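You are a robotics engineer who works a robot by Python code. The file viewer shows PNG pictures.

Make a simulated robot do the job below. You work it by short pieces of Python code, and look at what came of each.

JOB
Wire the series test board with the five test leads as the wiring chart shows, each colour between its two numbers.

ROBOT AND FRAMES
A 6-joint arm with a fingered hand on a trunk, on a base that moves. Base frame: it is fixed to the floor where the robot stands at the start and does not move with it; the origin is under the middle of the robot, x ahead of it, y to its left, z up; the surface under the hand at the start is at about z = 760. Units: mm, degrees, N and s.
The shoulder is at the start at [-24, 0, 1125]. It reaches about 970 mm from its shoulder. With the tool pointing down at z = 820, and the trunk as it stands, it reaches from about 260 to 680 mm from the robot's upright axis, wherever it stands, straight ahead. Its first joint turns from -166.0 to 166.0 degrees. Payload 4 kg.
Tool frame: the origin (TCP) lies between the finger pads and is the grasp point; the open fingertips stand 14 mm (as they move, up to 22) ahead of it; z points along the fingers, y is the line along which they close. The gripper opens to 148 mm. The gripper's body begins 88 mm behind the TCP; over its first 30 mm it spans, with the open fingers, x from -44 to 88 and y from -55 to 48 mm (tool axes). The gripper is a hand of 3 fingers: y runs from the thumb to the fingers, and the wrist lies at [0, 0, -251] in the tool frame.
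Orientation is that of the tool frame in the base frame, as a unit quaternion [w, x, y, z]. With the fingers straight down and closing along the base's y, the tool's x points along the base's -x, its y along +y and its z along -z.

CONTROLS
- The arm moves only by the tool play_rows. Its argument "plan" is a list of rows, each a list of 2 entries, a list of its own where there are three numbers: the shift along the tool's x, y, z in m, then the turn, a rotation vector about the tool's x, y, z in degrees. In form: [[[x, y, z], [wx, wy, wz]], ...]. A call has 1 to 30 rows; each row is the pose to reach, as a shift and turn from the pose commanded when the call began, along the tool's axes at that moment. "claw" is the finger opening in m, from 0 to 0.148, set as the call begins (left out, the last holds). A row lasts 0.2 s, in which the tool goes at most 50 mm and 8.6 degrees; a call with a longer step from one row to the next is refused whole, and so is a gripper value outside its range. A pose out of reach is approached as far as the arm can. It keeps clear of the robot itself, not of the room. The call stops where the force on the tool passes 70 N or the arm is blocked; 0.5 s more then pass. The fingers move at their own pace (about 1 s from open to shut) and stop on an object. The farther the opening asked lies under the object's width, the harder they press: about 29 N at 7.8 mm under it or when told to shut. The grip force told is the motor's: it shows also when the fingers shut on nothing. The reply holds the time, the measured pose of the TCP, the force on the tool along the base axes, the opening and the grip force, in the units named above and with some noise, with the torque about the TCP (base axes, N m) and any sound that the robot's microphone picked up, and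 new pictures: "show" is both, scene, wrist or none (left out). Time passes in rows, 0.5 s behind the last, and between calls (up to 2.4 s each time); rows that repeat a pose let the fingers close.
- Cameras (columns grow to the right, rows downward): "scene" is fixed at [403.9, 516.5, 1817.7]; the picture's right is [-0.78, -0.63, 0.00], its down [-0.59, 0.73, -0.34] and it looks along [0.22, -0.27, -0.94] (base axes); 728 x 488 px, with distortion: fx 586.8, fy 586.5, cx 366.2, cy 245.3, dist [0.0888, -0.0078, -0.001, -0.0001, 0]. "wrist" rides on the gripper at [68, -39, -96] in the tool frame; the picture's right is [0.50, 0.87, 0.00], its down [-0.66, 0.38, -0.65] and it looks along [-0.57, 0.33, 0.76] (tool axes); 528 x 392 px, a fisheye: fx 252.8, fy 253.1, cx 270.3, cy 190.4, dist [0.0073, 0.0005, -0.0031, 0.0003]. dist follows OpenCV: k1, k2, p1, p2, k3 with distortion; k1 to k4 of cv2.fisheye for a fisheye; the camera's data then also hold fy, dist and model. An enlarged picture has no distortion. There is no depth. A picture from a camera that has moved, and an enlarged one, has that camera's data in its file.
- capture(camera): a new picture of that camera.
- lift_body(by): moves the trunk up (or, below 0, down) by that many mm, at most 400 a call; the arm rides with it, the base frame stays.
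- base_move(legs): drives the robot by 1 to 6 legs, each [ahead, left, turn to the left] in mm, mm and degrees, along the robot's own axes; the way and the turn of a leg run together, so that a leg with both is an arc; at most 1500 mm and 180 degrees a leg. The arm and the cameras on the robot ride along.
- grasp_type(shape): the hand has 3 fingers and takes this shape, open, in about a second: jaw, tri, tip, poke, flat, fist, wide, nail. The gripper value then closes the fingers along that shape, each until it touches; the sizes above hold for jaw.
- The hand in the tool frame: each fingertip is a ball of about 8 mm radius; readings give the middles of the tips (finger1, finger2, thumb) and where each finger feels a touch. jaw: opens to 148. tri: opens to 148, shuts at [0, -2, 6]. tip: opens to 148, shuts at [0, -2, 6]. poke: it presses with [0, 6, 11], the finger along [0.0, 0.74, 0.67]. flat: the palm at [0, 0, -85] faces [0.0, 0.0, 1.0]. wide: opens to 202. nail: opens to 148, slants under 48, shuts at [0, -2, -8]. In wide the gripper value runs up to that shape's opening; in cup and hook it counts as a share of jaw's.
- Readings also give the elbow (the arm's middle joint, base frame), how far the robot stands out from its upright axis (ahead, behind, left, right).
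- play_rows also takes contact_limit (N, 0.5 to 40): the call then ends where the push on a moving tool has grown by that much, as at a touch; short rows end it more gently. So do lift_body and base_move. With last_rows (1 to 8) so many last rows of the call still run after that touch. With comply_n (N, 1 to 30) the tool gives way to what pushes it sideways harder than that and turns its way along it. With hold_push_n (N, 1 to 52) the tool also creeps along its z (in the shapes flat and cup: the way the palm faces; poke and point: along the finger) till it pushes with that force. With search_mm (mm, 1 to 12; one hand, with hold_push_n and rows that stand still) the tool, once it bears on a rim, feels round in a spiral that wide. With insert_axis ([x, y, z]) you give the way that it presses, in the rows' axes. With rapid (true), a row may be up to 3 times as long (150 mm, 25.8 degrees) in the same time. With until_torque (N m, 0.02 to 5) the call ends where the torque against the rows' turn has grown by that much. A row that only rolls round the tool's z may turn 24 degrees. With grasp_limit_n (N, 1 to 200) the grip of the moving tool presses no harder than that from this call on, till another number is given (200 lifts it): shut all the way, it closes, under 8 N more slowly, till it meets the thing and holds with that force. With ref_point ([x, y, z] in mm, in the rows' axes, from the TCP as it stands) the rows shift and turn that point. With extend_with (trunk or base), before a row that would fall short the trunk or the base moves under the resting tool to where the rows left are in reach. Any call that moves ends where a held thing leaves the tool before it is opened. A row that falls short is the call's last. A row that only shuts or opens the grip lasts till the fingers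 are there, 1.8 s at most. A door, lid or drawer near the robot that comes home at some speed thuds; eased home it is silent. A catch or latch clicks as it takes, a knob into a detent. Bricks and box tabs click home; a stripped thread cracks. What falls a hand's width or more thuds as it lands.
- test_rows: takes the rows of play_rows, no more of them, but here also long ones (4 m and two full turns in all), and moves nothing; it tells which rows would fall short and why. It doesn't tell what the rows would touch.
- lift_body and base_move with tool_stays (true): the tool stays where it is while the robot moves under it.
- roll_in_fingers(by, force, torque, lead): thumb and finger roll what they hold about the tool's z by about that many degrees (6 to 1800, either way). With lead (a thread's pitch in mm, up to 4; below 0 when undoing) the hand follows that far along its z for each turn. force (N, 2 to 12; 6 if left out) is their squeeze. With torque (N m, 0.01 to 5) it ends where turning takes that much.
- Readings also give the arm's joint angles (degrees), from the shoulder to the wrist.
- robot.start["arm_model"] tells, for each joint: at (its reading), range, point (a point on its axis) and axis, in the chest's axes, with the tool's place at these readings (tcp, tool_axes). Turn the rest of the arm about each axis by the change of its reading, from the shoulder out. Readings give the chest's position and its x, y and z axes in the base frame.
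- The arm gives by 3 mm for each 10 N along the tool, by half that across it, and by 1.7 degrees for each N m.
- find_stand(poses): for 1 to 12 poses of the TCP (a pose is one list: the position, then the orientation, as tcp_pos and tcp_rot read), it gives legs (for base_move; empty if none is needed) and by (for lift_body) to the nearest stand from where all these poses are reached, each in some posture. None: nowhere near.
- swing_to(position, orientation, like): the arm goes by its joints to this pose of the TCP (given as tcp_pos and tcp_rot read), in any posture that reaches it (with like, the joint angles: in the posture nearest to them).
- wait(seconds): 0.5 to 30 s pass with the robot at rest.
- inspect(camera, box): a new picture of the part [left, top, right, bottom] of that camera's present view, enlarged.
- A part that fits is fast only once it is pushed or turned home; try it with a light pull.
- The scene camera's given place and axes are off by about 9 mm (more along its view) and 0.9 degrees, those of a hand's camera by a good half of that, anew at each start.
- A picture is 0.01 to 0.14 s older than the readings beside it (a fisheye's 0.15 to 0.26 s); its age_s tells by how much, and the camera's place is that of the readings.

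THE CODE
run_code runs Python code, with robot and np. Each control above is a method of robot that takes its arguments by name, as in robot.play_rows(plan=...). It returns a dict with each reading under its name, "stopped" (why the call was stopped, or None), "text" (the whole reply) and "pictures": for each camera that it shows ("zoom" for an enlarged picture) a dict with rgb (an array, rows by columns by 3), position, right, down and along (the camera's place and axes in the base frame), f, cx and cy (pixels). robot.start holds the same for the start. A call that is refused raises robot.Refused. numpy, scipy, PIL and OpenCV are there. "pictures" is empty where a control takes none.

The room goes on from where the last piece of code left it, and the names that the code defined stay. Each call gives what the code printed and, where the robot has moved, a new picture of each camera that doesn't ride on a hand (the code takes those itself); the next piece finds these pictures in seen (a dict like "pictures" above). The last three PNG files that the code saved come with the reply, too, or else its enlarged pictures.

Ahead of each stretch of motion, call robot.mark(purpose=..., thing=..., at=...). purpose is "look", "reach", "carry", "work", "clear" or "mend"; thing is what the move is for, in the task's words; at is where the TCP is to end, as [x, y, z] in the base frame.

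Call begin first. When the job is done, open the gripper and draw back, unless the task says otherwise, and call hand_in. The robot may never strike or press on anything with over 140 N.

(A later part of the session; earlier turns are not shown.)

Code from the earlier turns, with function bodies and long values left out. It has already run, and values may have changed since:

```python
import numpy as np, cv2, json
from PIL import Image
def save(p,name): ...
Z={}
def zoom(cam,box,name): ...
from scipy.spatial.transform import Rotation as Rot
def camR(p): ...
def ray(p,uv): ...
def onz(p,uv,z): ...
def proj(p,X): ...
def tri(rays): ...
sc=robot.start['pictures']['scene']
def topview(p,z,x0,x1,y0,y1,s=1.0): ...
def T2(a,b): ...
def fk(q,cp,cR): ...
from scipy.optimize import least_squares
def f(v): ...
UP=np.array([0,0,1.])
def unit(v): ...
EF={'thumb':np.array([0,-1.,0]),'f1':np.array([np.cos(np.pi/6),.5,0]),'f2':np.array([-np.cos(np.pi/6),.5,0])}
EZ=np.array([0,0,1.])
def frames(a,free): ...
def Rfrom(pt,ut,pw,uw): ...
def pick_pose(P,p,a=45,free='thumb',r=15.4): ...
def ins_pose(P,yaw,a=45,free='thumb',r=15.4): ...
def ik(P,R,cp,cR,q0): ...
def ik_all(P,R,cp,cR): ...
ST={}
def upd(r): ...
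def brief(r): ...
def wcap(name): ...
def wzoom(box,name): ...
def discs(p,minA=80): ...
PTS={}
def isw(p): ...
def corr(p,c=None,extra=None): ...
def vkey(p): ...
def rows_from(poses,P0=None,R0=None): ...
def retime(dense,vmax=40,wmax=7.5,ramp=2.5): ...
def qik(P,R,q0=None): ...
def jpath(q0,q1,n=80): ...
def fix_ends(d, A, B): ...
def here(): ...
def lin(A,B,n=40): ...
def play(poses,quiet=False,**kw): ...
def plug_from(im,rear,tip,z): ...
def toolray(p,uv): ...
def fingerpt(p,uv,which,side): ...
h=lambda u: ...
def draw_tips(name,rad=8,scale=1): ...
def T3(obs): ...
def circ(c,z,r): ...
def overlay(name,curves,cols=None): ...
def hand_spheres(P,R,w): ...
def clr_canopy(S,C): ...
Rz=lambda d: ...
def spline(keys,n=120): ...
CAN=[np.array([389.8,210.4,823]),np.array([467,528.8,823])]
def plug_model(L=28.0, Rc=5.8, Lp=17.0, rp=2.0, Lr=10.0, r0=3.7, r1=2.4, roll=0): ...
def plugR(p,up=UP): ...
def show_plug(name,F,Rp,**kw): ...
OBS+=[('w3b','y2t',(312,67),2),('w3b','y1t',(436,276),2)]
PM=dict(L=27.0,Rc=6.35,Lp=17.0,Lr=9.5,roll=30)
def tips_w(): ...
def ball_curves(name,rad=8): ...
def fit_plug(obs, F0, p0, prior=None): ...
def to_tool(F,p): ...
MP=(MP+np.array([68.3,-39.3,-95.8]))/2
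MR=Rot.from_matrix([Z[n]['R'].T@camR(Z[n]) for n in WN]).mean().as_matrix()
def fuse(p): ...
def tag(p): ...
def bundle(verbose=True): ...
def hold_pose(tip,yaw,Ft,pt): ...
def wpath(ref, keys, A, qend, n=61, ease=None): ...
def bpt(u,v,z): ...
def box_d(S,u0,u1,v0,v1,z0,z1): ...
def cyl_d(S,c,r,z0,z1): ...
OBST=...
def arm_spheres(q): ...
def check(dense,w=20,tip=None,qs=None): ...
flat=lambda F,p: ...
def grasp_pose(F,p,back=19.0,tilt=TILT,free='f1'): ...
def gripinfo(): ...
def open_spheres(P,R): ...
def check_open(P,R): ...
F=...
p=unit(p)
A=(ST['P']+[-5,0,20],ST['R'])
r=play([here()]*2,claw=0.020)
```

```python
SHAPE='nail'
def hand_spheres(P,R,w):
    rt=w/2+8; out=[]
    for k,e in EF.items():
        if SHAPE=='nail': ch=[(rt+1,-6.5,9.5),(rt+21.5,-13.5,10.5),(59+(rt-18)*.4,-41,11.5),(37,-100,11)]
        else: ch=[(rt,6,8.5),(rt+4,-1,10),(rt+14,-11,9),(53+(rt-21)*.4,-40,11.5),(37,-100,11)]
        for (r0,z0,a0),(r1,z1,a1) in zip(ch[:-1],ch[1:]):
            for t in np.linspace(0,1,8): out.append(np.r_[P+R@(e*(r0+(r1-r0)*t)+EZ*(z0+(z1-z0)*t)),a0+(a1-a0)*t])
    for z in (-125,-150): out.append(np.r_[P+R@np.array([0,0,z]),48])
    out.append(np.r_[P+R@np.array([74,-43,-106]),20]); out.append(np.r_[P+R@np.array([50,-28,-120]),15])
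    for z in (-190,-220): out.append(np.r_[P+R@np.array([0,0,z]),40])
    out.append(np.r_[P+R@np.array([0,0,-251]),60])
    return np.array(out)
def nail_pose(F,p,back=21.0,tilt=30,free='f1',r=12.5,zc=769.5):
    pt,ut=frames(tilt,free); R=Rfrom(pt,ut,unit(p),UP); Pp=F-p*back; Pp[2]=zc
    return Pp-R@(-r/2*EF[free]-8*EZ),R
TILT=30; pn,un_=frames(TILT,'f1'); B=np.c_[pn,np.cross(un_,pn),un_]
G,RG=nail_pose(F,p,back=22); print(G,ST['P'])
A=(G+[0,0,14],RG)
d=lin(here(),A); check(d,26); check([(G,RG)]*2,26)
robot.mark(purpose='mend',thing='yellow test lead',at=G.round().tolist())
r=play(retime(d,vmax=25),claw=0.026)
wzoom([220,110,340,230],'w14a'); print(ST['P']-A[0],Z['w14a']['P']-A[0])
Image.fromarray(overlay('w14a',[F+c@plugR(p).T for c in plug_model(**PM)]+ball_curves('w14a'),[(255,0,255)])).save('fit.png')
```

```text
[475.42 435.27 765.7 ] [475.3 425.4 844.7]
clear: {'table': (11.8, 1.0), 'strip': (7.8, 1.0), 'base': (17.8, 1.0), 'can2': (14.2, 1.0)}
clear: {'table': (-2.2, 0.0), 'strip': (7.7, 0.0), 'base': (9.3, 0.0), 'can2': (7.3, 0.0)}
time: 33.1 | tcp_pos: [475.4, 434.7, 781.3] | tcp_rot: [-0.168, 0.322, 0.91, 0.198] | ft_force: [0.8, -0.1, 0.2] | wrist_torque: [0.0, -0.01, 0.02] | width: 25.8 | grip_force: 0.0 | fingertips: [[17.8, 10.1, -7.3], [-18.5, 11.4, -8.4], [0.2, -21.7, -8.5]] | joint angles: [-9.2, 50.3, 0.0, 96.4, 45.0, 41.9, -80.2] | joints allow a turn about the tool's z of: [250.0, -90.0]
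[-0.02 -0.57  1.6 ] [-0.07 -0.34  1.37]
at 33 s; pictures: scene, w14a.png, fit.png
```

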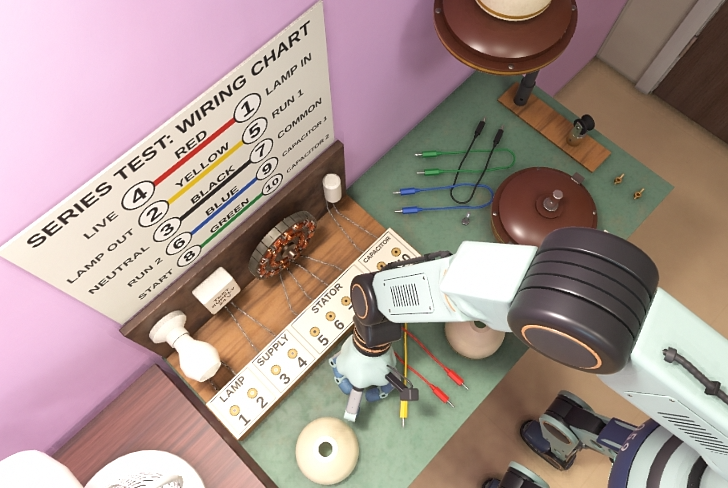

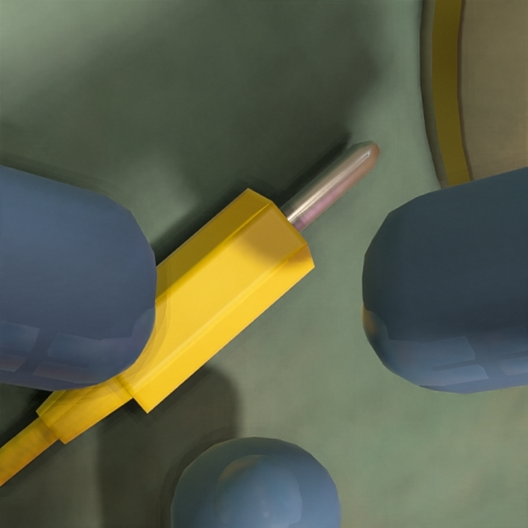

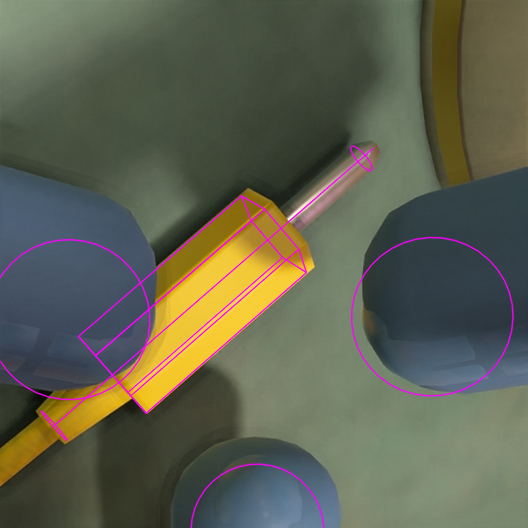

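```python
def usefused(n): ST['P']=Z[n]['P'].copy(); ST['R']=Z[n]['R'].copy()
usefused('w14a')
poses=[(G+[0,0,dz],RG) for dz in (11,8,6,5,4,3,2,1,0,-1,-2)]
r=play(poses,contact_limit=3); print(ST['P']-G); print(tips_w()); gripinfo()
down=(ST['R'].T@-UP).tolist()
r=play([here()]*6,claw=0.0,grasp_limit_n=6,hold_push_n=3,insert_axis=down); print(ST['P']-G); print(tips_w()); gripinfo()
wzoom([220,110,340,230],'w15a'); zoom('scene',[325,380,385,425],'s15');
```

```text
time: 35.9 | tcp_pos: [475.6, 435.3, 768.0] | tcp_rot: [-0.166, 0.323, 0.911, 0.196] | ft_force: [0.1, 0.5, 2.1] | wrist_torque: [-0.02, -0.05, 0.0] | width: 25.8 | grip_force: 0.0 | fingertips: [[17.8, 10.1, -7.3], [-17.8, 9.9, -7.9], [0.2, -21.7, -8.5]] | touch: [-, [-23.5, 7.8, -0.6], [-5.0, -23.8, -0.7]] | joint angles: [-9.3, 52.1, 0.0, 95.6, 45.3, 41.0, -80.6] | joints allow a turn about the tool's z of: [250.0, -90.0] | stopped in row 11: the force on the tool changed by as much as was asked; the commanded pose now lies on the row's line, as far along as the tool got
[0.18 0.03 2.3 ]
[[470.38 448.44 784.5 ]
 [496.56 429.39 769.7 ]
 [462.77 415.95 770.04]]
tips [[14.1, 0.2, 16.6], [-13.0, -17.5, 1.6], [-13.5, 18.9, 2.0]] touch [None, [-14.5, -18.5, -7.7], [-14.4, 18.1, -7.5]]
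time: 38.4 | tcp_pos: [476.3, 435.3, 769.0] | tcp_rot: [-0.166, 0.323, 0.911, 0.196] | ft_force: [0.2, 0.2, 3.1] | mean force: [-0.09, 0.61, 3.59] | wrist_torque: [0.02, 0.06, 0.02] | width: 9.3 | grip_force: 6.2 | fingertips: [[5.1, 3.5, -11.3], [-10.3, 8.3, -8.0], [-0.4, -14.9, -7.9]] | touch: [[-0.1, -0.5, -4.0], [-8.9, 1.2, -0.9], [-4.7, -10.1, -1.8]] | joint angles: [-9.3, 52.0, 0.0, 95.6, 45.3, 41.1, -80.6] | joints allow a turn about the tool's z of: [250.0, -90.0]
[0.88 0.03 3.3 ]
[[476.82 435.22 781.87]
 [490.71 432.13 773.6 ]
 [468.25 420.78 771.96]]
tips [[-0.3, -0.5, 12.9], [-8.1, -12.3, 4.5], [-10.7, 12.7, 2.9]] touch [[-2.3, 0.4, 3.3], [-6.6, -5.5, -2.8], [-8.8, 6.4, -3.0]]
at 38 s; pictures: scene, w15a.png, s15.png
```

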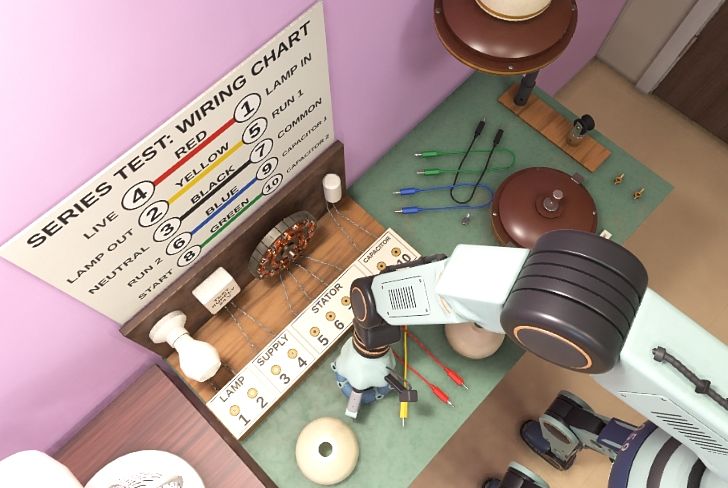

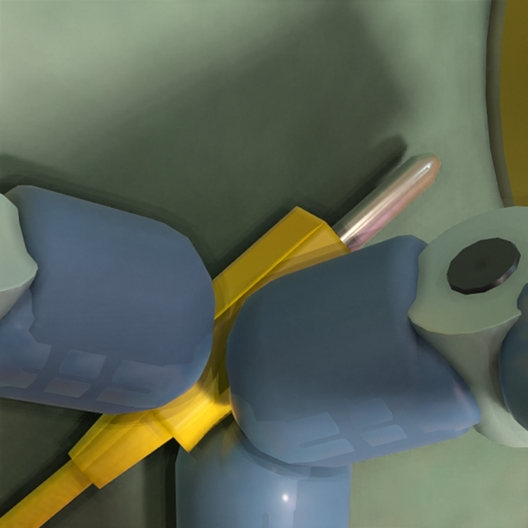

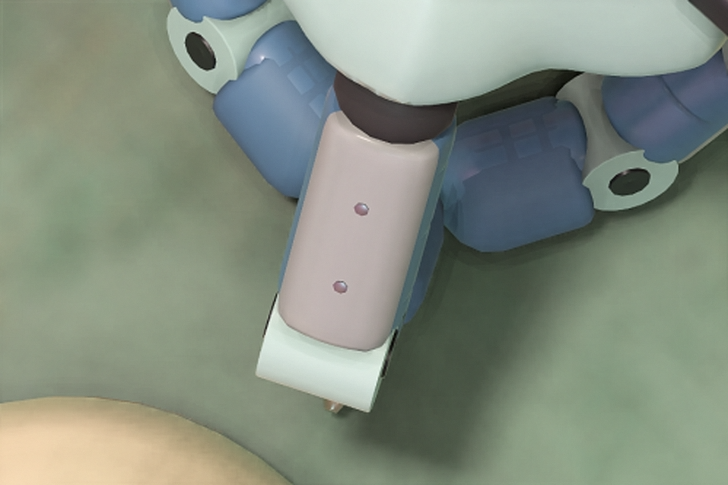

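```python
P0,R0=here()
robot.mark(purpose='carry',thing='yellow test lead',at=(P0+[0,0,22]).round().tolist())
r=play([(P0+[0,0,dz],R0) for dz in (3,8,15,22,22)]); gripinfo()
wzoom([220,110,340,230],'w16a'); zoom('scene',[325,380,385,425],'s16');
```

```text
time: 39.6 | tcp_pos: [475.9, 434.0, 789.5] | tcp_rot: [-0.166, 0.323, 0.911, 0.196] | ft_force: [0.1, 0.1, -0.1] | wrist_torque: [0.0, 0.03, -0.01] | width: 9.3 | grip_force: 3.9 | fingertips: [[7.3, 3.8, -9.4], [-12.6, 7.6, -8.1], [-0.4, -13.4, -8.1]] | touch: [[2.4, 0.7, -0.5], [-9.7, -0.9, -1.9], [-5.0, -10.2, -1.5]] | joint angles: [-9.3, 49.3, 0.0, 96.8, 44.1, 42.1, -79.0] | joints allow a turn about the tool's z of: [250.0, -90.0]
tips [[2.4, 0.4, 12.3], [-10.2, -12.9, 3.5], [-10.2, 11.4, 3.5]] touch [[1.9, 0.6, 1.6], [-8.6, -4.1, -2.8], [-8.9, 6.3, -3.4]]
at 40 s; pictures: scene, w16a.png, s16.png
```

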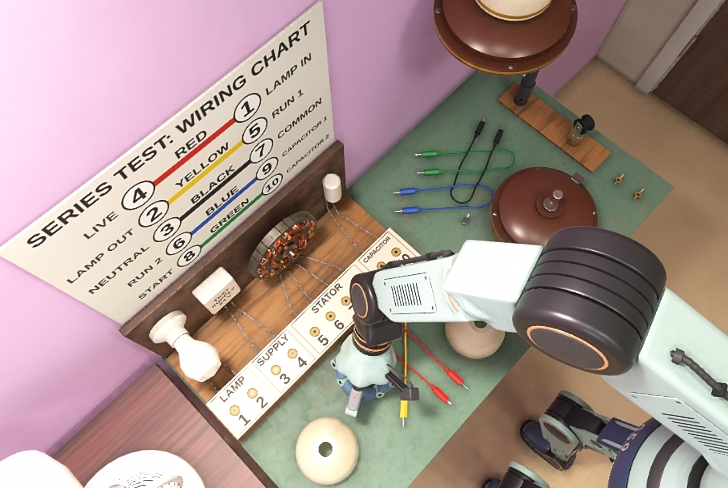

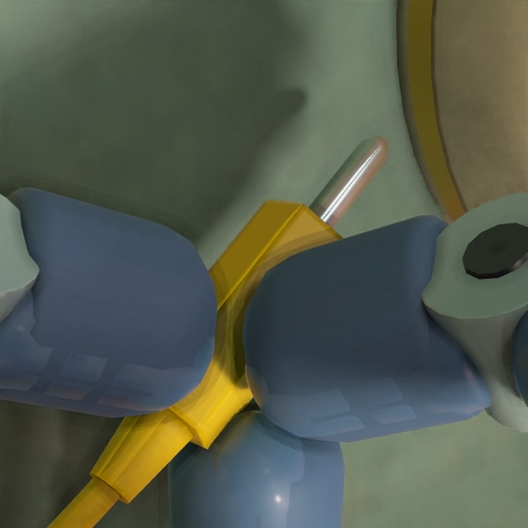

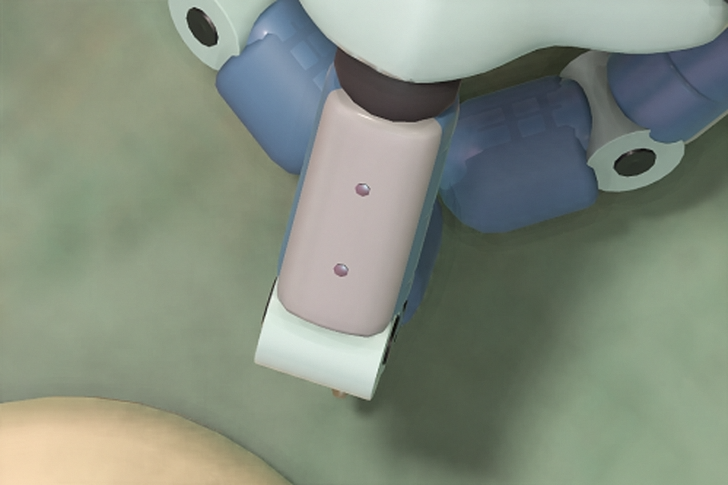

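```python
def hand_fit(obs,name,F0t,p0t,side0=0.0,sig=0.8):
    Pw,Rw=Z[name]['P'],Z[name]['R']
    def prior(F,p):
        Ft=Rw.T@(F-Pw)@B; pt=Rw.T@p@B; s=(-9-Ft[0])/pt[0]; return [(Ft[1]+s*pt[1]-side0)/sig]
    F1,p1=fit_plug(obs,Pw+Rw@F0t,Rw@p0t,prior)
    Ft=Rw.T@(F1-Pw); pt=Rw.T@p1; print('face',Ft@B,'dir',pt@B,'angle to z',np.degrees(np.arccos(pt[2])).round(1)); return Ft,pt
def show_held(name,Ft,pt,roll=30):
    p_=Z[name]; Rp=p_['R']@plugR(pt,un_); pm=dict(PM); pm['roll']=roll
    return overlay(name,[p_['P']+p_['R']@Ft+c@Rp.T for c in plug_model(**pm)],[(255,0,255)])
Ft,pt_=hand_fit([('w16a',16.7,(384,140)),('w16a',-36.5,(111,487)),('w16a',None,(322,215)),('s16',16.7,(336,397))],'w16a',B@np.array([13,0,-6]),pn)
Image.fromarray(cv2.resize(show_held('w16a',Ft,pt_),None,fx=1.5,fy=1.5)).save('fit.png')
for depth in (0,8,17):
    A=hold_pose(PTS['S5']-[0,0,depth],5,Ft,pt_); check([A,A],0)
```

```text
res [-0.6 -0.1  0.3 -1.  -0.8  0.8 -0.7 -0.1] sd [0.37 0.23 0.6 ] [1.18 1.75]
face [13.34  1.43 -7.51] dir [ 0.97  0.08 -0.21] angle to z 48.0
clear: {'strip': (9.7, 0.0), 'base': (29.6, 0.0)}
clear: {'strip': (1.7, 0.0), 'base': (21.6, 0.0)}
clear: {'table': (31.0, 0.0), 'strip': (-7.3, 0.0), 'base': (12.7, 0.0)}
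at 40 s; pictures: fit.png
```

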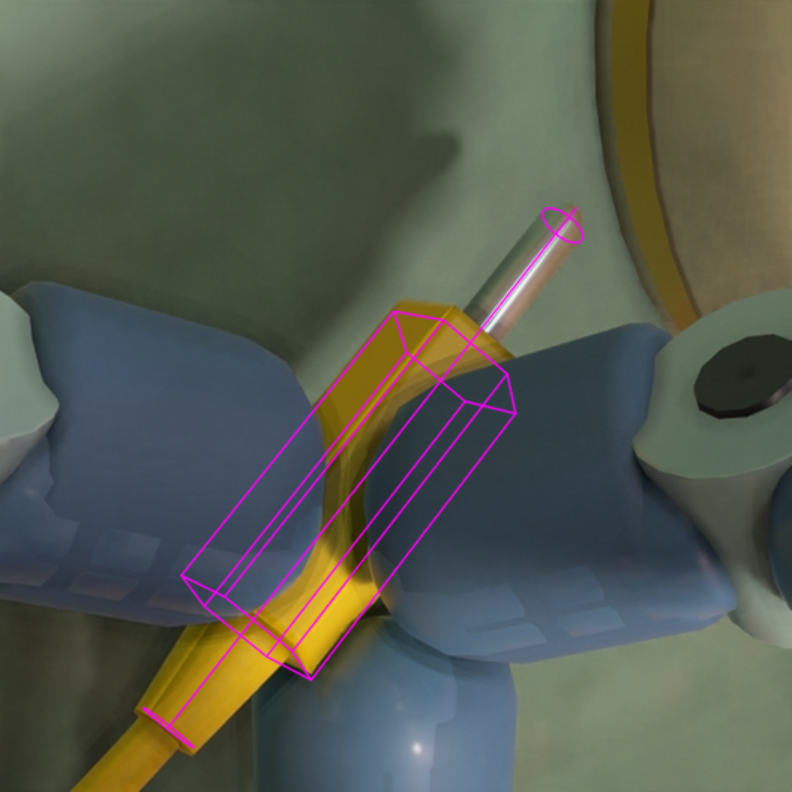

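```python
robot.mark(purpose='carry',thing='yellow test lead',at=(ST['P']+[0,0,8]).round().tolist())
P0,R0=here()
r=play([(P0+[0,0,dz],R0) for dz in (3,6,8,8)],claw=0.0,grasp_limit_n=12); gripinfo()
wzoom([220,110,340,230],'w17a');
```

```text
time: 40.5 | tcp_pos: [477.9, 434.1, 796.1] | tcp_rot: [-0.166, 0.323, 0.911, 0.196] | ft_force: [-0.4, -0.1, -0.2] | wrist_torque: [0.0, 0.01, -0.03] | width: 8.6 | grip_force: 8.2 | fingertips: [[5.5, 2.8, -8.7], [-12.6, 7.6, -8.1], [-0.4, -13.4, -8.1]] | touch: [[0.3, 0.4, -2.5], [-10.8, 0.1, -1.3], [-5.1, -9.6, -2.6]] | joint angles: [-9.3, 48.3, 0.0, 97.1, 43.6, 42.6, -78.4] | joints allow a turn about the tool's z of: [250.0, -90.0]
tips [[1.0, 0.3, 10.6], [-10.2, -12.9, 3.5], [-10.2, 11.4, 3.5]] touch [[-0.9, -0.2, 2.4], [-8.7, -5.5, -3.5], [-9.3, 5.8, -2.4]]
at 41 s; pictures: scene, w17a.png
```

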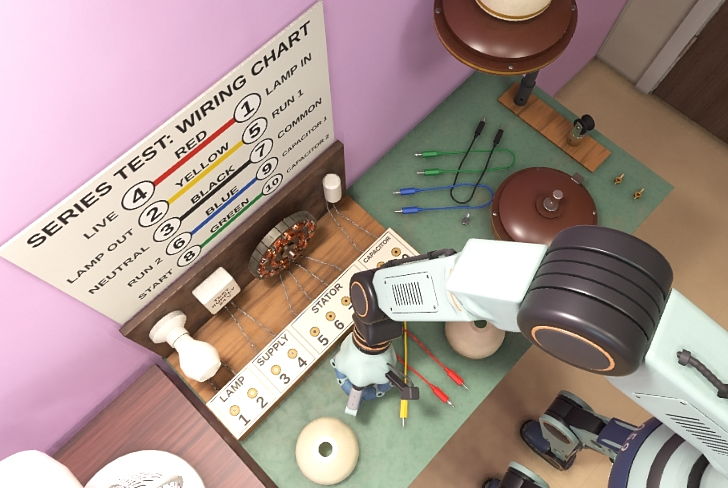

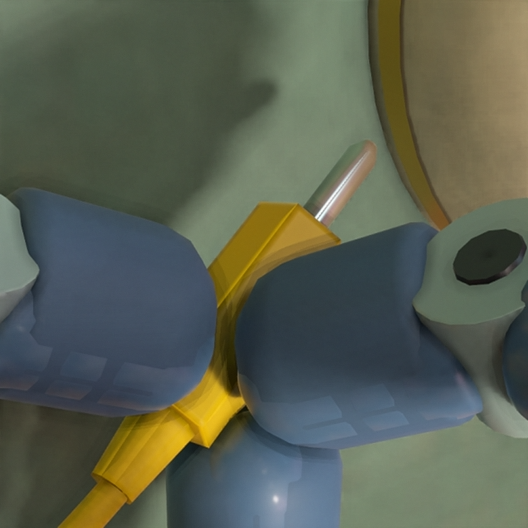

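```python
Ft,pt_=hand_fit([('w17a',16.7,(372,142)),('w17a',-36.5,(113,487)),('w17a',None,(317,216))],'w17a',Ft,pt_)
def carry_to(k,yaw,keys,Ft,pt,thing,h=12,qg=None,vmax=30,go=True):
    A=hold_pose(PTS['S%d'%k]+[0,0,h],yaw,Ft,pt)
    q1,e=qik(*A,qg if qg is not None else [-20,45,0,110,20,-33,-125]); print('goal joints',q1,round(e,3))
    tipt=Ft+pt*17
    d=wpath(tipt,keys,A,q1); check(d,2,tip=tipt,qs=ST['qs'])
    poses=retime(d,vmax=vmax,wmax=7); t_=robot.test_rows(plan=rows_from(poses[:30]))['text'].split('\n')[0]; print(len(poses),t_)
    if not go: return A,poses
    assert 'every row' in t_
    robot.mark(purpose='carry',thing=thing,at=A[0].round().tolist())
    r=play(poses); gripinfo()
    print(ST['P']-A[0],np.degrees(Rot.from_matrix(ST['R']@A[1].T).as_rotvec()))
    return A,poses
T0=ST['P']+ST['R']@(Ft+pt_*17)
A,_=carry_to(5,5,[(0.25,T0+[18,-12,20]),(0.7,[555,410,820])],Ft,pt_,'yellow test lead')
wcap('w18'); wzoom([235,95,355,215],'w18a'); zoom('scene',[280,300,370,360],'s18');
```

```text
res [0.1 0.1 0.  0.  0.1 0. ] sd [0.47 0.32 0.77] [1.09 1.55]
face [12.91  1.38 -8.27] dir [ 0.96  0.06 -0.26] angle to z 44.8
goal joints [ -19.05   41.73    0.    115.08   23.32  -30.3  -127.26] 0.0
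clear: {'table': (22.7, 0.0), 'strip': (11.5, 1.0), 'base': (31.5, 1.0), 'can2': (14.6, 0.0)}
17 every row is in reach
time: 44.4 | tcp_pos: [594.0, 394.9, 845.1] | tcp_rot: [0.376, -0.24, 0.892, -0.067] | ft_force: [0.4, -0.1, -0.1] | wrist_torque: [0.02, -0.04, -0.03] | width: 7.2 | grip_force: 8.6 | fingertips: [[4.3, 1.7, -11.0], [-10.4, 7.3, -7.3], [-0.4, -13.0, -8.0]] | touch: [[-0.7, -1.8, -4.2], [-9.2, 0.2, -1.4], [-4.8, -9.3, -2.2]] | joint angles: [-19.3, 41.5, 0.0, 115.4, 23.5, -30.4, -127.4] | joints allow a turn about the tool's z of: [300.0, -40.0]
tips [[-1.5, 0.7, 11.8], [-8.3, -11.5, 3.6], [-9.9, 11.1, 3.5]] touch [[-3.4, 1.2, 2.9], [-7.5, -4.8, -2.7], [-8.7, 5.7, -2.5]]
[-2.21  1.46  1.87] [-0.06 -0.17  0.03]
at 45 s; pictures: scene, w18.png, w18a.png, s18.png
```

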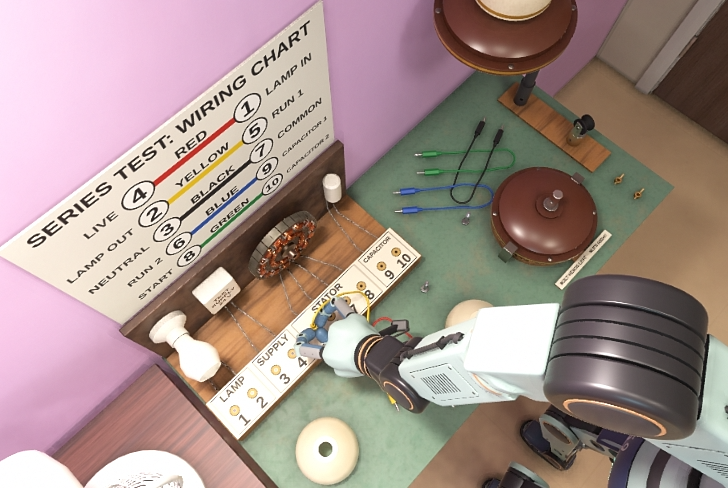

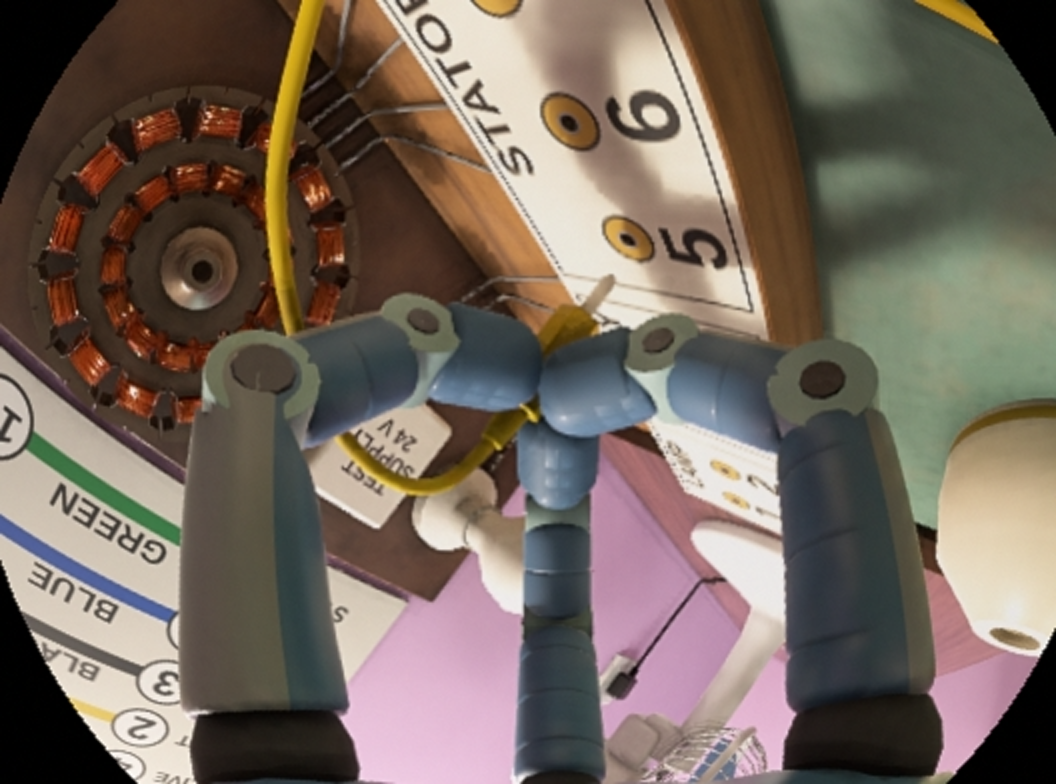

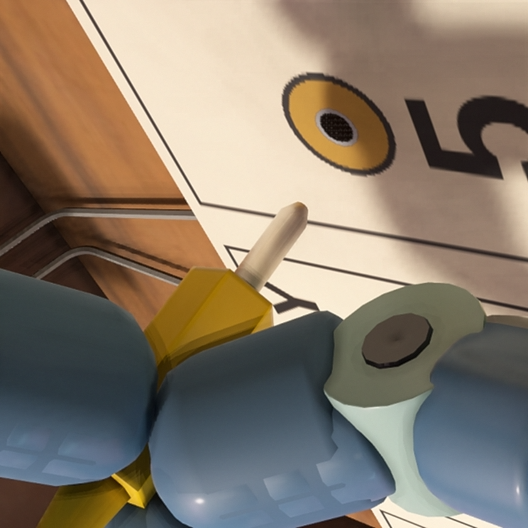

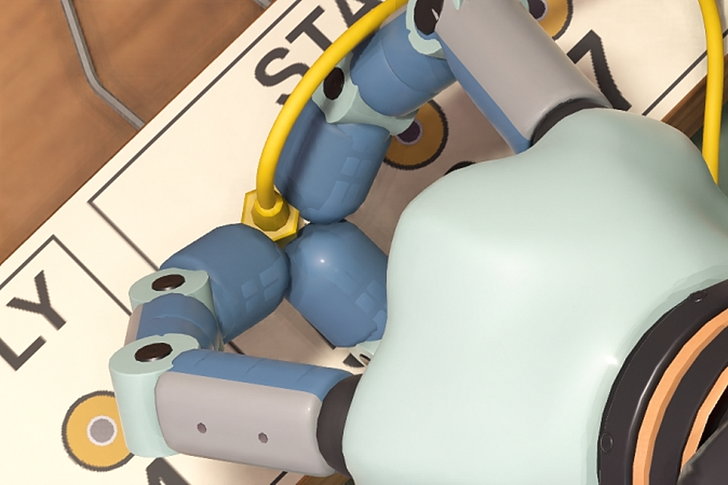

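```python
wzoom([225,110,345,240],'w18b'); wzoom([255,30,345,140],'w18c'); zoom('scene',[300,316,330,338],'s18b')
print(discs(Z['w18c']),discs(Z['w18b']))
```

```text
[] []
at 45 s; pictures: w18b.png, w18c.png, s18b.png
```

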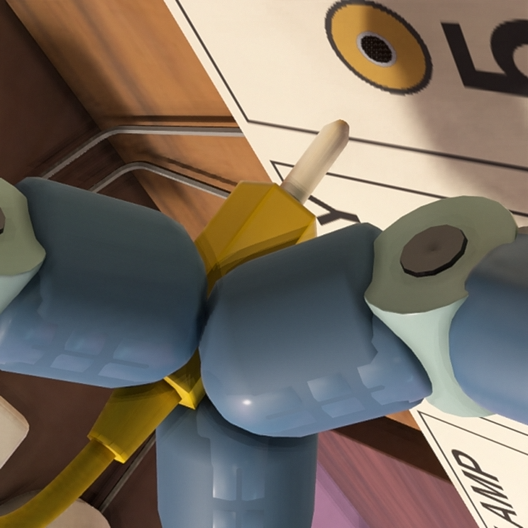

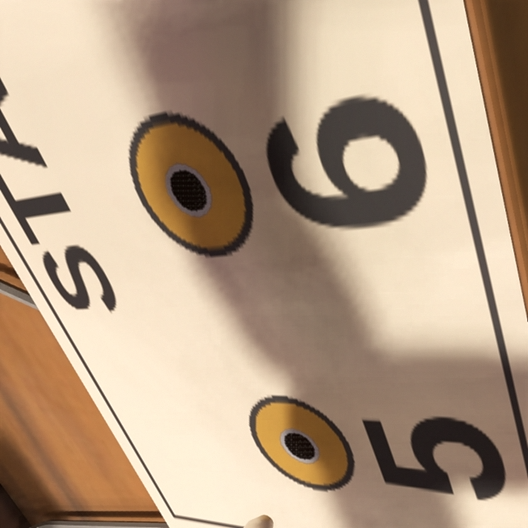

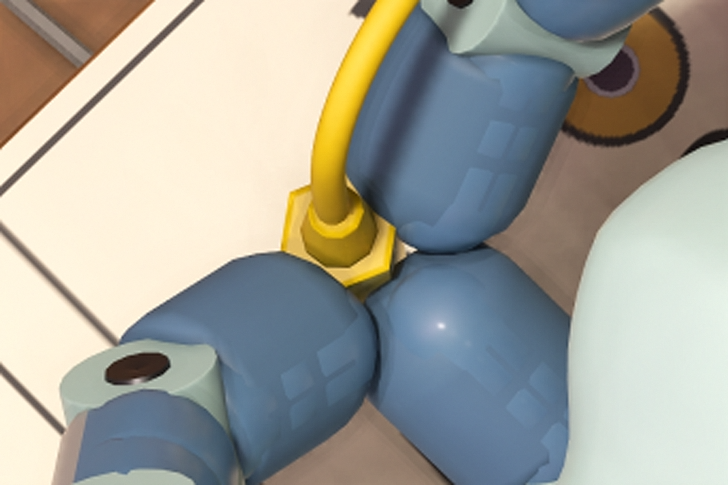

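```python
OBS+=[('w18c','S6',(188.5,190),1.5),('w18c','S5',(299,446),1.5),('s18','S4',(101.5,430),1.0)]
bundle(False)
def register(names,obs,sp=0.9,sr=0.15):
    def shifted(p,x):
        q=dict(p); dR=Rot.from_rotvec(np.radians(x[3:])).as_matrix(); q['P']=p['P']+x[:3]; q['R']=dR@p['R']
        q['position']=q['P']+q['R']@MP; q['right'],q['down'],q['along']=(q['R']@MR).T; return q
    def res(x): return np.concatenate([(proj(corr(shifted(Z[n],x)),PTS[k])[0]-uv)/1.5 for n,k,uv in obs]+[x[:3]/sp,x[3:]/sr])
    s=least_squares(res,np.zeros(6)); print('reg',s.x,s.fun[:-6])
    for n in names: Z[n+'r']=shifted(Z[n],s.x)
register(['w18b','w18c'],[('w18c','S6',(188.5,190)),('w18c','S5',(299,446)),('w18b','S5',(375.5,48))])
obs=[('w18br',16.8,(346,122)),('w18br',-36.5,(107,449)),('w18br',None,(296,194)),('s18b',-36.5,(330,212)),('s18b',-27,(339,236))]
Ft,pt_=hand_fit(obs,'w18br',Ft,pt_,0.5,1.5)
v=Z['w18br']; tipw=v['P']+v['R']@(Ft+pt_*17); print('tip-S5',tipw-PTS['S5'],'dir',v['R']@pt_)
Ft2,pt2=hand_fit(obs[:3],'w18br',Ft,pt_,0.5,0.8); print('wrist only',v['P']+v['R']@(Ft2+pt2*17)-PTS['S5'],v['R']@pt2)
Image.fromarray(cv2.resize(show_held('w18br',Ft,pt_),None,fx=1.5,fy=1.5)).save('fit.png')
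```

```text
rms 0.45 max 1.9
scene [ 9.82  3.46 16.76  0.45  0.22  0.37] [4.82 2.96 1.52 0.16 0.26 0.13]
wrist [-3.24 -1.69  4.48 -0.1  -0.4   0.11] [0.35 0.62 0.82 0.11 0.07 0.12]
S1 [619.45 572.45 799.87] [0.82 0.94 0.73]
S10 [579.55 189.65 799.85] [0.82 0.67 0.73]
S5 [600.81 392.92 799.87] [0.73 0.72 0.72]
b1t [665.35  85.93 765.34] [1.2  0.86 1.02]
y1t [419.27 443.82 765.6 ] [0.68 0.88 0.89]
reg [-0.08  0.13 -0.09 -0.01  0.    0.01] [-0.2   0.13  0.04 -0.4   0.25  0.23]
res [ 0.5  0.3  1.3  0.6  0.2  0.1  0.3 -0.2 -1.7 -0.2] sd [0.4  0.32 0.28] [0.61 0.69]
face [13.38  2.52 -6.51] dir [ 0.96  0.08 -0.27] angle to z 44.4
tip-S5 [-4.18  0.61 13.37] dir [ 0.01 -0.02 -1.  ]
res [0.5 0.4 0.1 0.1 0.5 0. ] sd [0.71 0.55 0.34] [1.22 1.58]
face [13.32  2.38 -6.86] dir [ 0.96  0.08 -0.25] angle to z 45.5
wrist only [-4.13  0.68 13.36] [-0.01 -0.02 -1.  ]
at 45 s; pictures: fit.png
```

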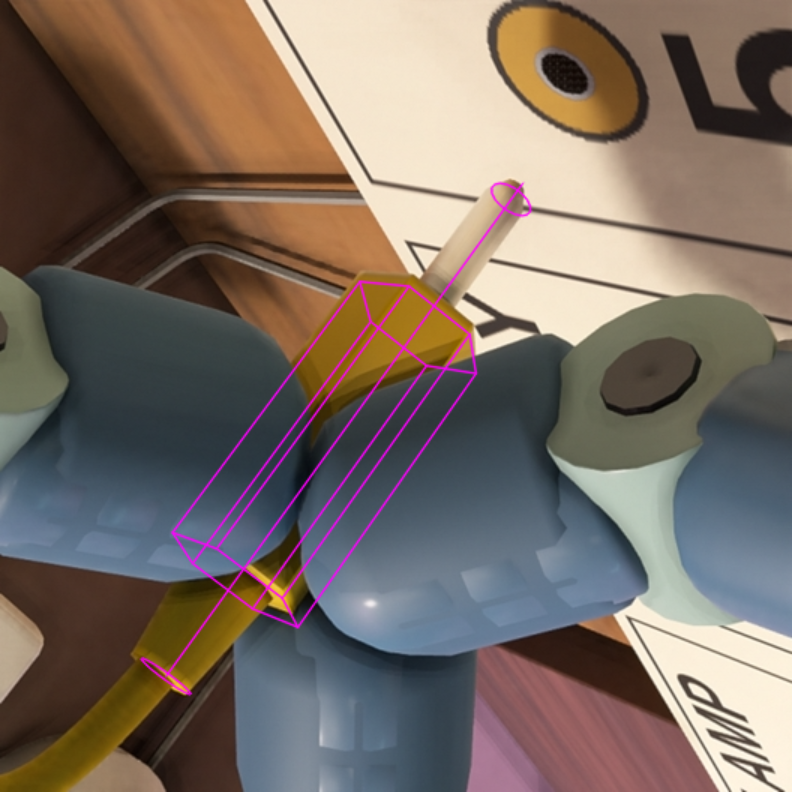

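```python
usefused('w18br'); tipt=Ft+pt_*17
R1=ST['R']; S=PTS['S5']
def tip_pose(X,R): return (np.array(X)-R@tipt,R)
poses=[tip_pose(S+[dx*4.15*-1,dx*0.65,dz],R1) for dx,dz in [(0.5,11),(0,7.5),(0,4.5),(0,2.5),(0,1),(0,0),(0,-1),(0,-2),(0,-3.5),(0,-5),(0,-6.5),(0,-8)]]
robot.mark(purpose='work',thing='yellow test lead',at=poses[-1][0].round().tolist())
r=play(poses,contact_limit=6); gripinfo()
print('tip',ST['P']+ST['R']@tipt-S)
wzoom([225,110,345,240],'w19b');
```

```text
time: 47.6 | tcp_pos: [598.6, 393.7, 824.5] | tcp_rot: [0.377, -0.24, 0.892, -0.066] | ft_force: [2.2, -1.0, 2.9] | wrist_torque: [0.0, -0.05, 0.0] | width: 5.0 | grip_force: 12.0 | fingertips: [[-1.5, -1.2, -14.8], [-10.4, 7.3, -7.3], [-0.4, -13.0, -8.0]] | touch: [[-7.5, -2.7, -10.7], [-9.6, 1.8, -2.6], [-4.3, -9.3, -1.9]] | joint angles: [-18.8, 44.7, 0.0, 113.6, 21.8, -31.8, -125.9] | joints allow a turn about the tool's z of: [300.0, -40.0]
tips [[-9.0, 0.3, 11.9], [-8.3, -11.5, 3.6], [-9.9, 11.1, 3.5]] touch [[-12.1, -1.4, 5.3], [-7.7, -6.4, -1.5], [-8.2, 5.9, -2.5]]
tip [ 0.83 -0.99 -7.11]
at 48 s; pictures: scene, w19b.png
```

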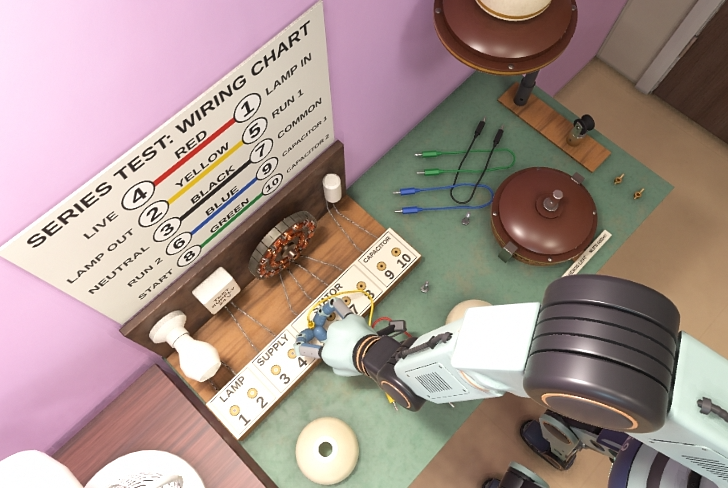

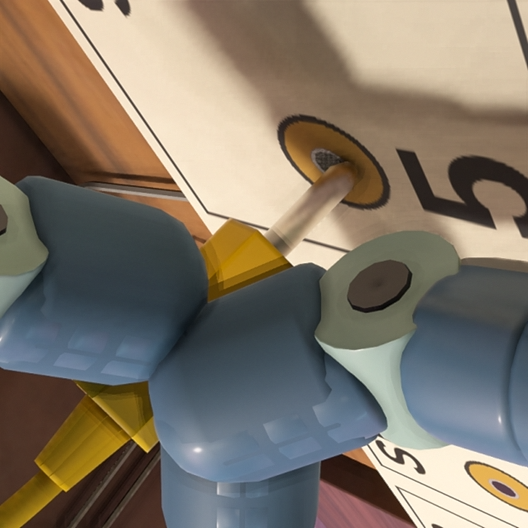

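```python
wzoom([275,130,335,190],'w19c'); zoom('scene',[300,316,330,338],'s19b'); wcap('w19');
```

```text
at 49 s; pictures: w19c.png, s19b.png, w19.png
```

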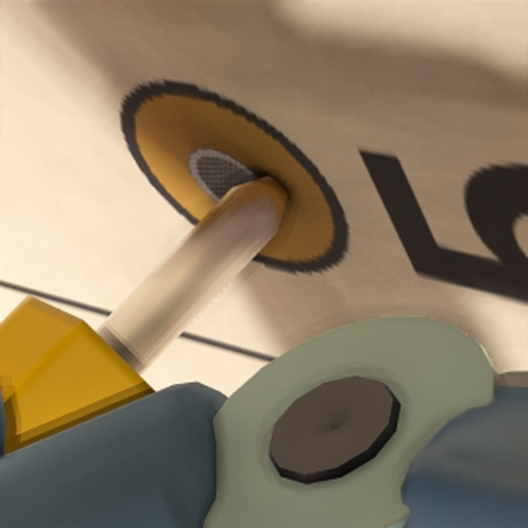

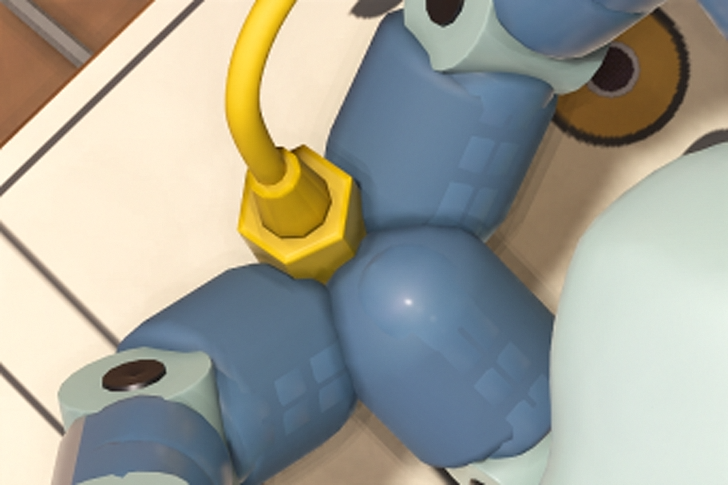

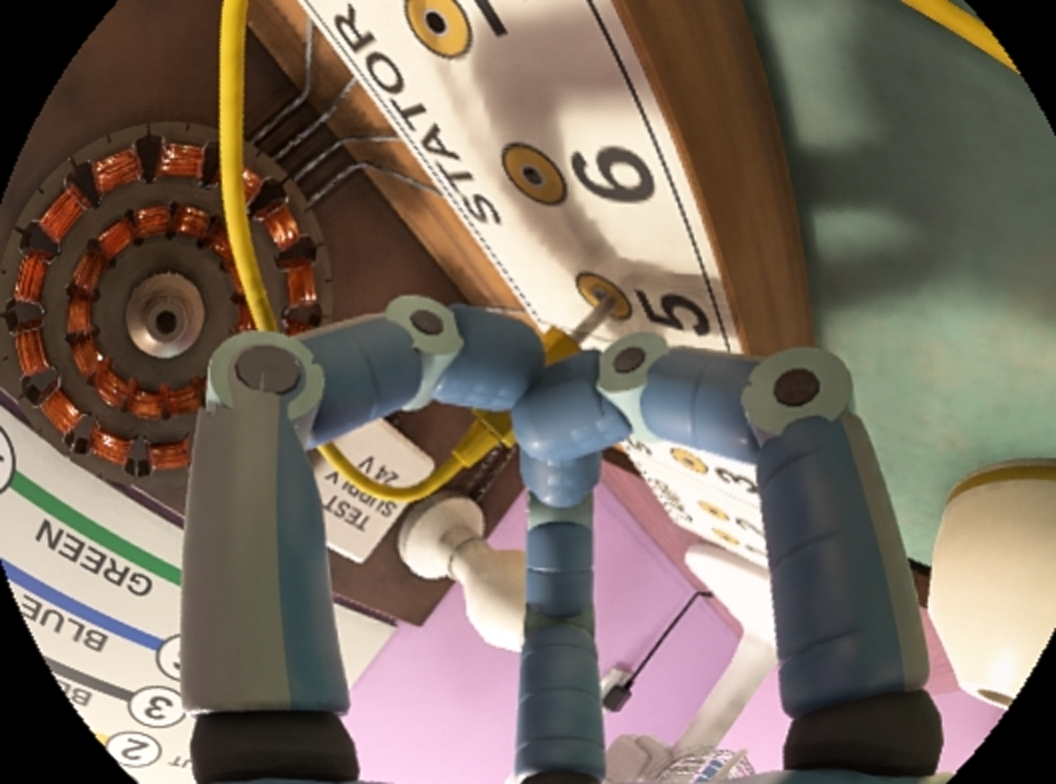

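```python
register(['w19b','w19c'],[('w19c','S5',(229,179)),('w19b','S3',(506,488))])
print('tip on panel',onz(corr(Z['w19cr']),(277,183),799.9)-PTS['S5'])
Ft3,pt3=hand_fit([('w19cr',16.8,(278,182)),('w19br',-36.5,(50,476)),('w19cr',None,(125,348)),('s19b',-36.5,(273,173)),('s19b',-27,(298,205))],'w19br',Ft,pt_,0.5,1.5)
v=Z['w19br']; print(v['P']+v['R']@(Ft3+pt3*17)-PTS['S5'],v['R']@pt3)
P0,R0=here()
robot.mark(purpose='mend',thing='yellow test lead',at=(P0+[0,0,6]).round().tolist())
r=play([(P0+[0,0,dz],R0) for dz in (2,4,6,6)]); gripinfo()
wzoom([225,110,345,240],'w20b'); zoom('scene',[300,316,330,338],'s20b');
```

```text
reg [ 0.81  0.44 -0.35  0.17 -0.03 -0.24] [ 0.76 -0.1  -2.32  0.22]
tip on panel [-4.19 -0.14  0.03]
res [ 0.8  0.5  1.3  1.1  0.6  0.7 -0.3 -0.9 -0.8 -0.2] sd [0.41 0.34 0.33] [0.66 0.77]
face [ 7.24  2.19 -2.36] dir [ 1.    0.06 -0.07] angle to z 55.8
[-4.39 -0.07 -0.24] [-0.19 -0.   -0.98]
time: 49.9 | tcp_pos: [598.7, 393.8, 828.7] | tcp_rot: [0.375, -0.24, 0.893, -0.066] | ft_force: [0.2, -0.2, -0.1] | wrist_torque: [0.0, -0.01, 0.01] | width: 3.0 | grip_force: 8.4 | fingertips: [[-1.5, -1.2, -14.8], [-9.9, 6.9, -7.4], [0.2, -11.7, -6.5]] | touch: [-, [-7.8, 1.7, -4.6], -] | joint angles: [-18.8, 44.1, 0.0, 113.7, 22.3, -31.2, -126.4] | joints allow a turn about the tool's z of: [300.0, -40.0]
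tips [[-9.0, 0.3, 11.9], [-8.1, -10.9, 3.8], [-8.2, 10.2, 2.8]] touch [None, [-7.4, -5.4, 1.0], None]
at 50 s; pictures: scene, w20b.png, s20b.png
```

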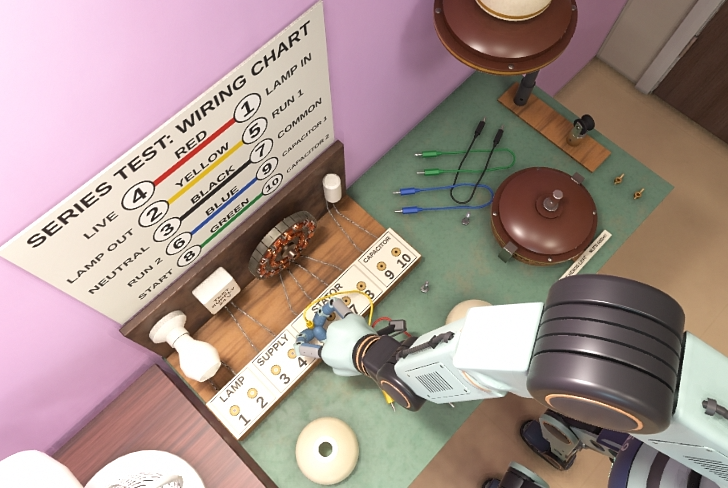

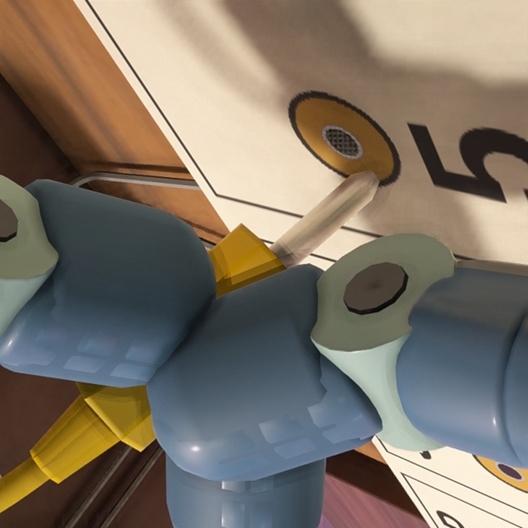

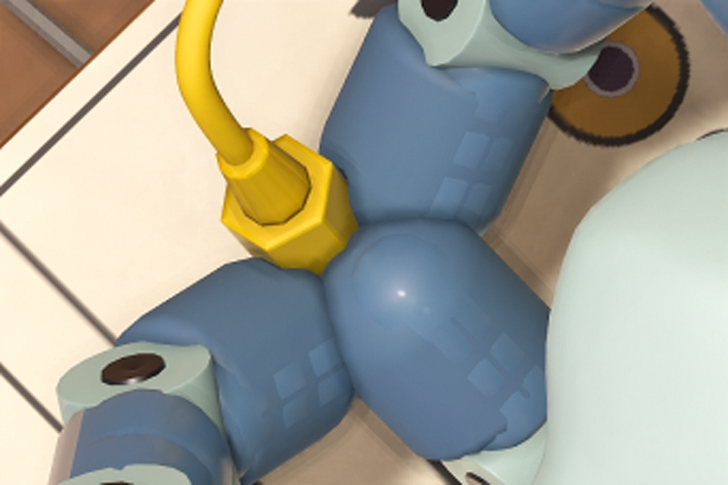

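```python
zoom('scene',[330,270,490,440],'s20'); wcap('w20')
Ft3,pt3=hand_fit([('w20b',16.8,(378,173)),('w20b',-36.5,(42,468)),('w20b',None,(282,257)),('s20b',-36.5,(240,155)),('s20b',-27,(278,193))],'w20b',Ft3,pt3,0.5,1.5)
print(onz(corr(sc),(395,409),765))
```

```text
res [-1.3  0.7  2.8 -0.2 -0.5 -0.2 -0.7  0.7 -1.3 -0.4] sd [0.79 0.69 0.57] [1.32 1.67]
face [6.75 3.05 1.67] dir [0.98 0.12 0.15] angle to z 68.7
[415.21 405.49 765.  ]
at 51 s; pictures: s20.png, w20.png
```

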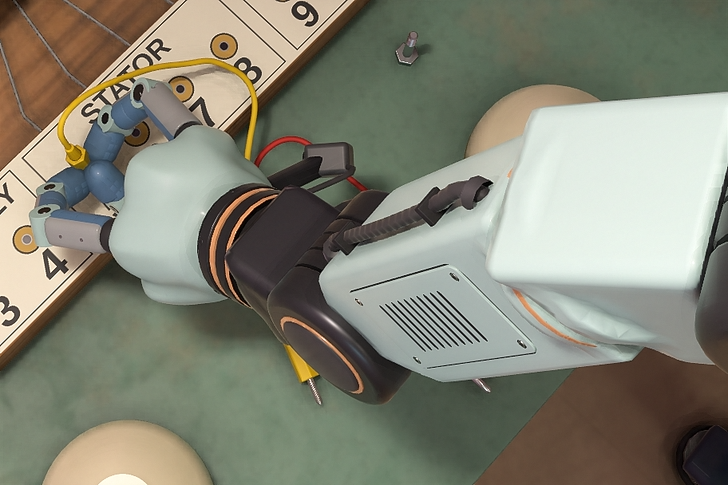

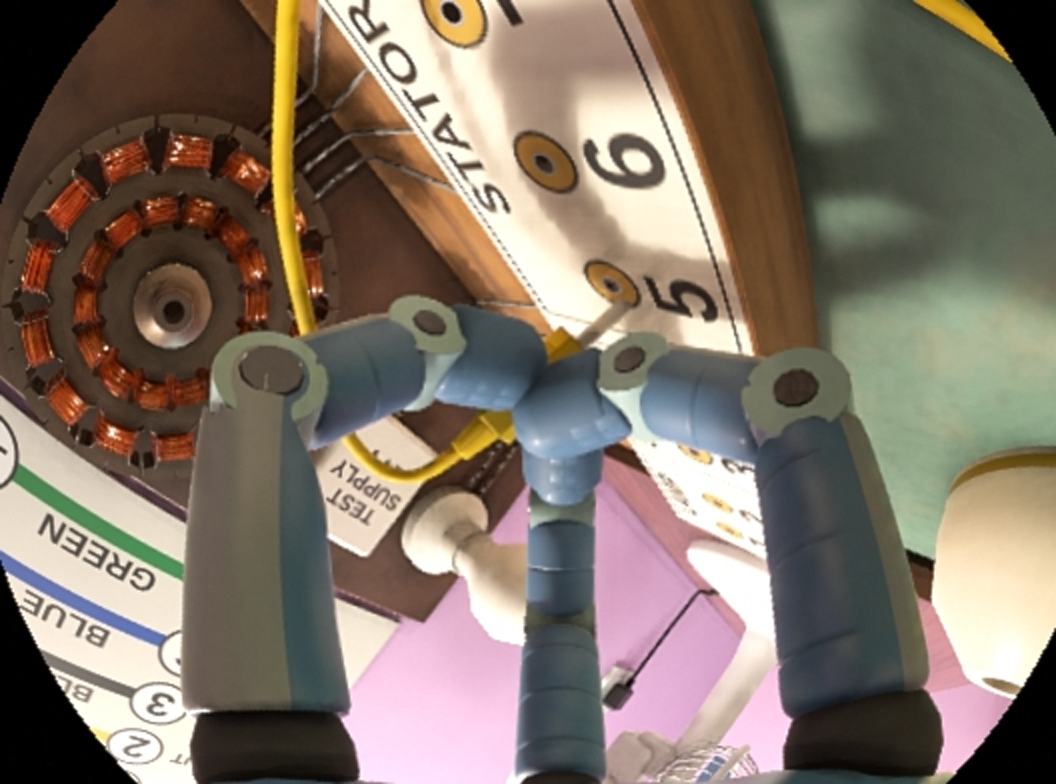

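```python
pw=unit([-0.45,0.89,0]); Fw=np.array([470,436,765.3])
G,RG=nail_pose(Fw,pw,back=15,tilt=28); A=(G+[0,0,9],RG)
q1,e=qik(*A,[-9,50,0,96,45,42,-80]); print(q1,e)
tipt=Ft3+pt3*17; print(A[0]+A[1]@tipt)
T0=ST['P']+ST['R']@tipt
d=wpath(tipt,[(0.12,T0+[-12,2,8]),(0.4,[540,412,815]),(0.78,[475,440,795])],A,q1); check(d,2,tip=tipt,qs=ST['qs'])
poses=retime(d,vmax=30,wmax=7); t_=robot.test_rows(plan=rows_from(poses))['text']; print(len(poses),t_)
assert 'every row' in t_
robot.mark(purpose='mend',thing='yellow test lead',at=A[0].round().tolist())
r=play(poses); gripinfo(); wcap('w21'); wzoom([220,110,340,230],'w21a');
```

```text
[-10.06  51.14   0.    94.88  39.49  42.4  -80.03] 1.715950478392288e-13
[457.44 449.65 777.74]
clear: {'table': (9.8, 1.0), 'strip': (6.9, 0.0), 'base': (20.3, 1.0), 'can2': (21.0, 1.0)}
16 every row is in reach
fingertips at the last pose, as now bent (base frame): [[477.0, 423.0, 787.0], [486.0, 429.0, 778.0], [467.0, 418.0, 778.0]]
time: 54.0 | tcp_pos: [473.0, 429.6, 773.5] | tcp_rot: [-0.167, 0.277, 0.93, 0.172] | ft_force: [-0.4, 1.0, -0.4] | wrist_torque: [0.0, 0.03, 0.0] | width: 1.4 | grip_force: 5.0 | fingertips: [[-2.0, -1.3, -14.5], [-10.4, 8.3, -7.5], [0.2, -11.7, -6.5]] | joint angles: [-10.0, 51.1, 0.0, 94.7, 38.9, 42.6, -79.5] | joints allow a turn about the tool's z of: [250.0, -90.0]
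tips [[-9.3, 0.1, 11.4], [-8.0, -12.4, 4.1], [-8.2, 10.2, 2.8]] touch []
at 54 s; pictures: scene, w21.png, w21a.png
```

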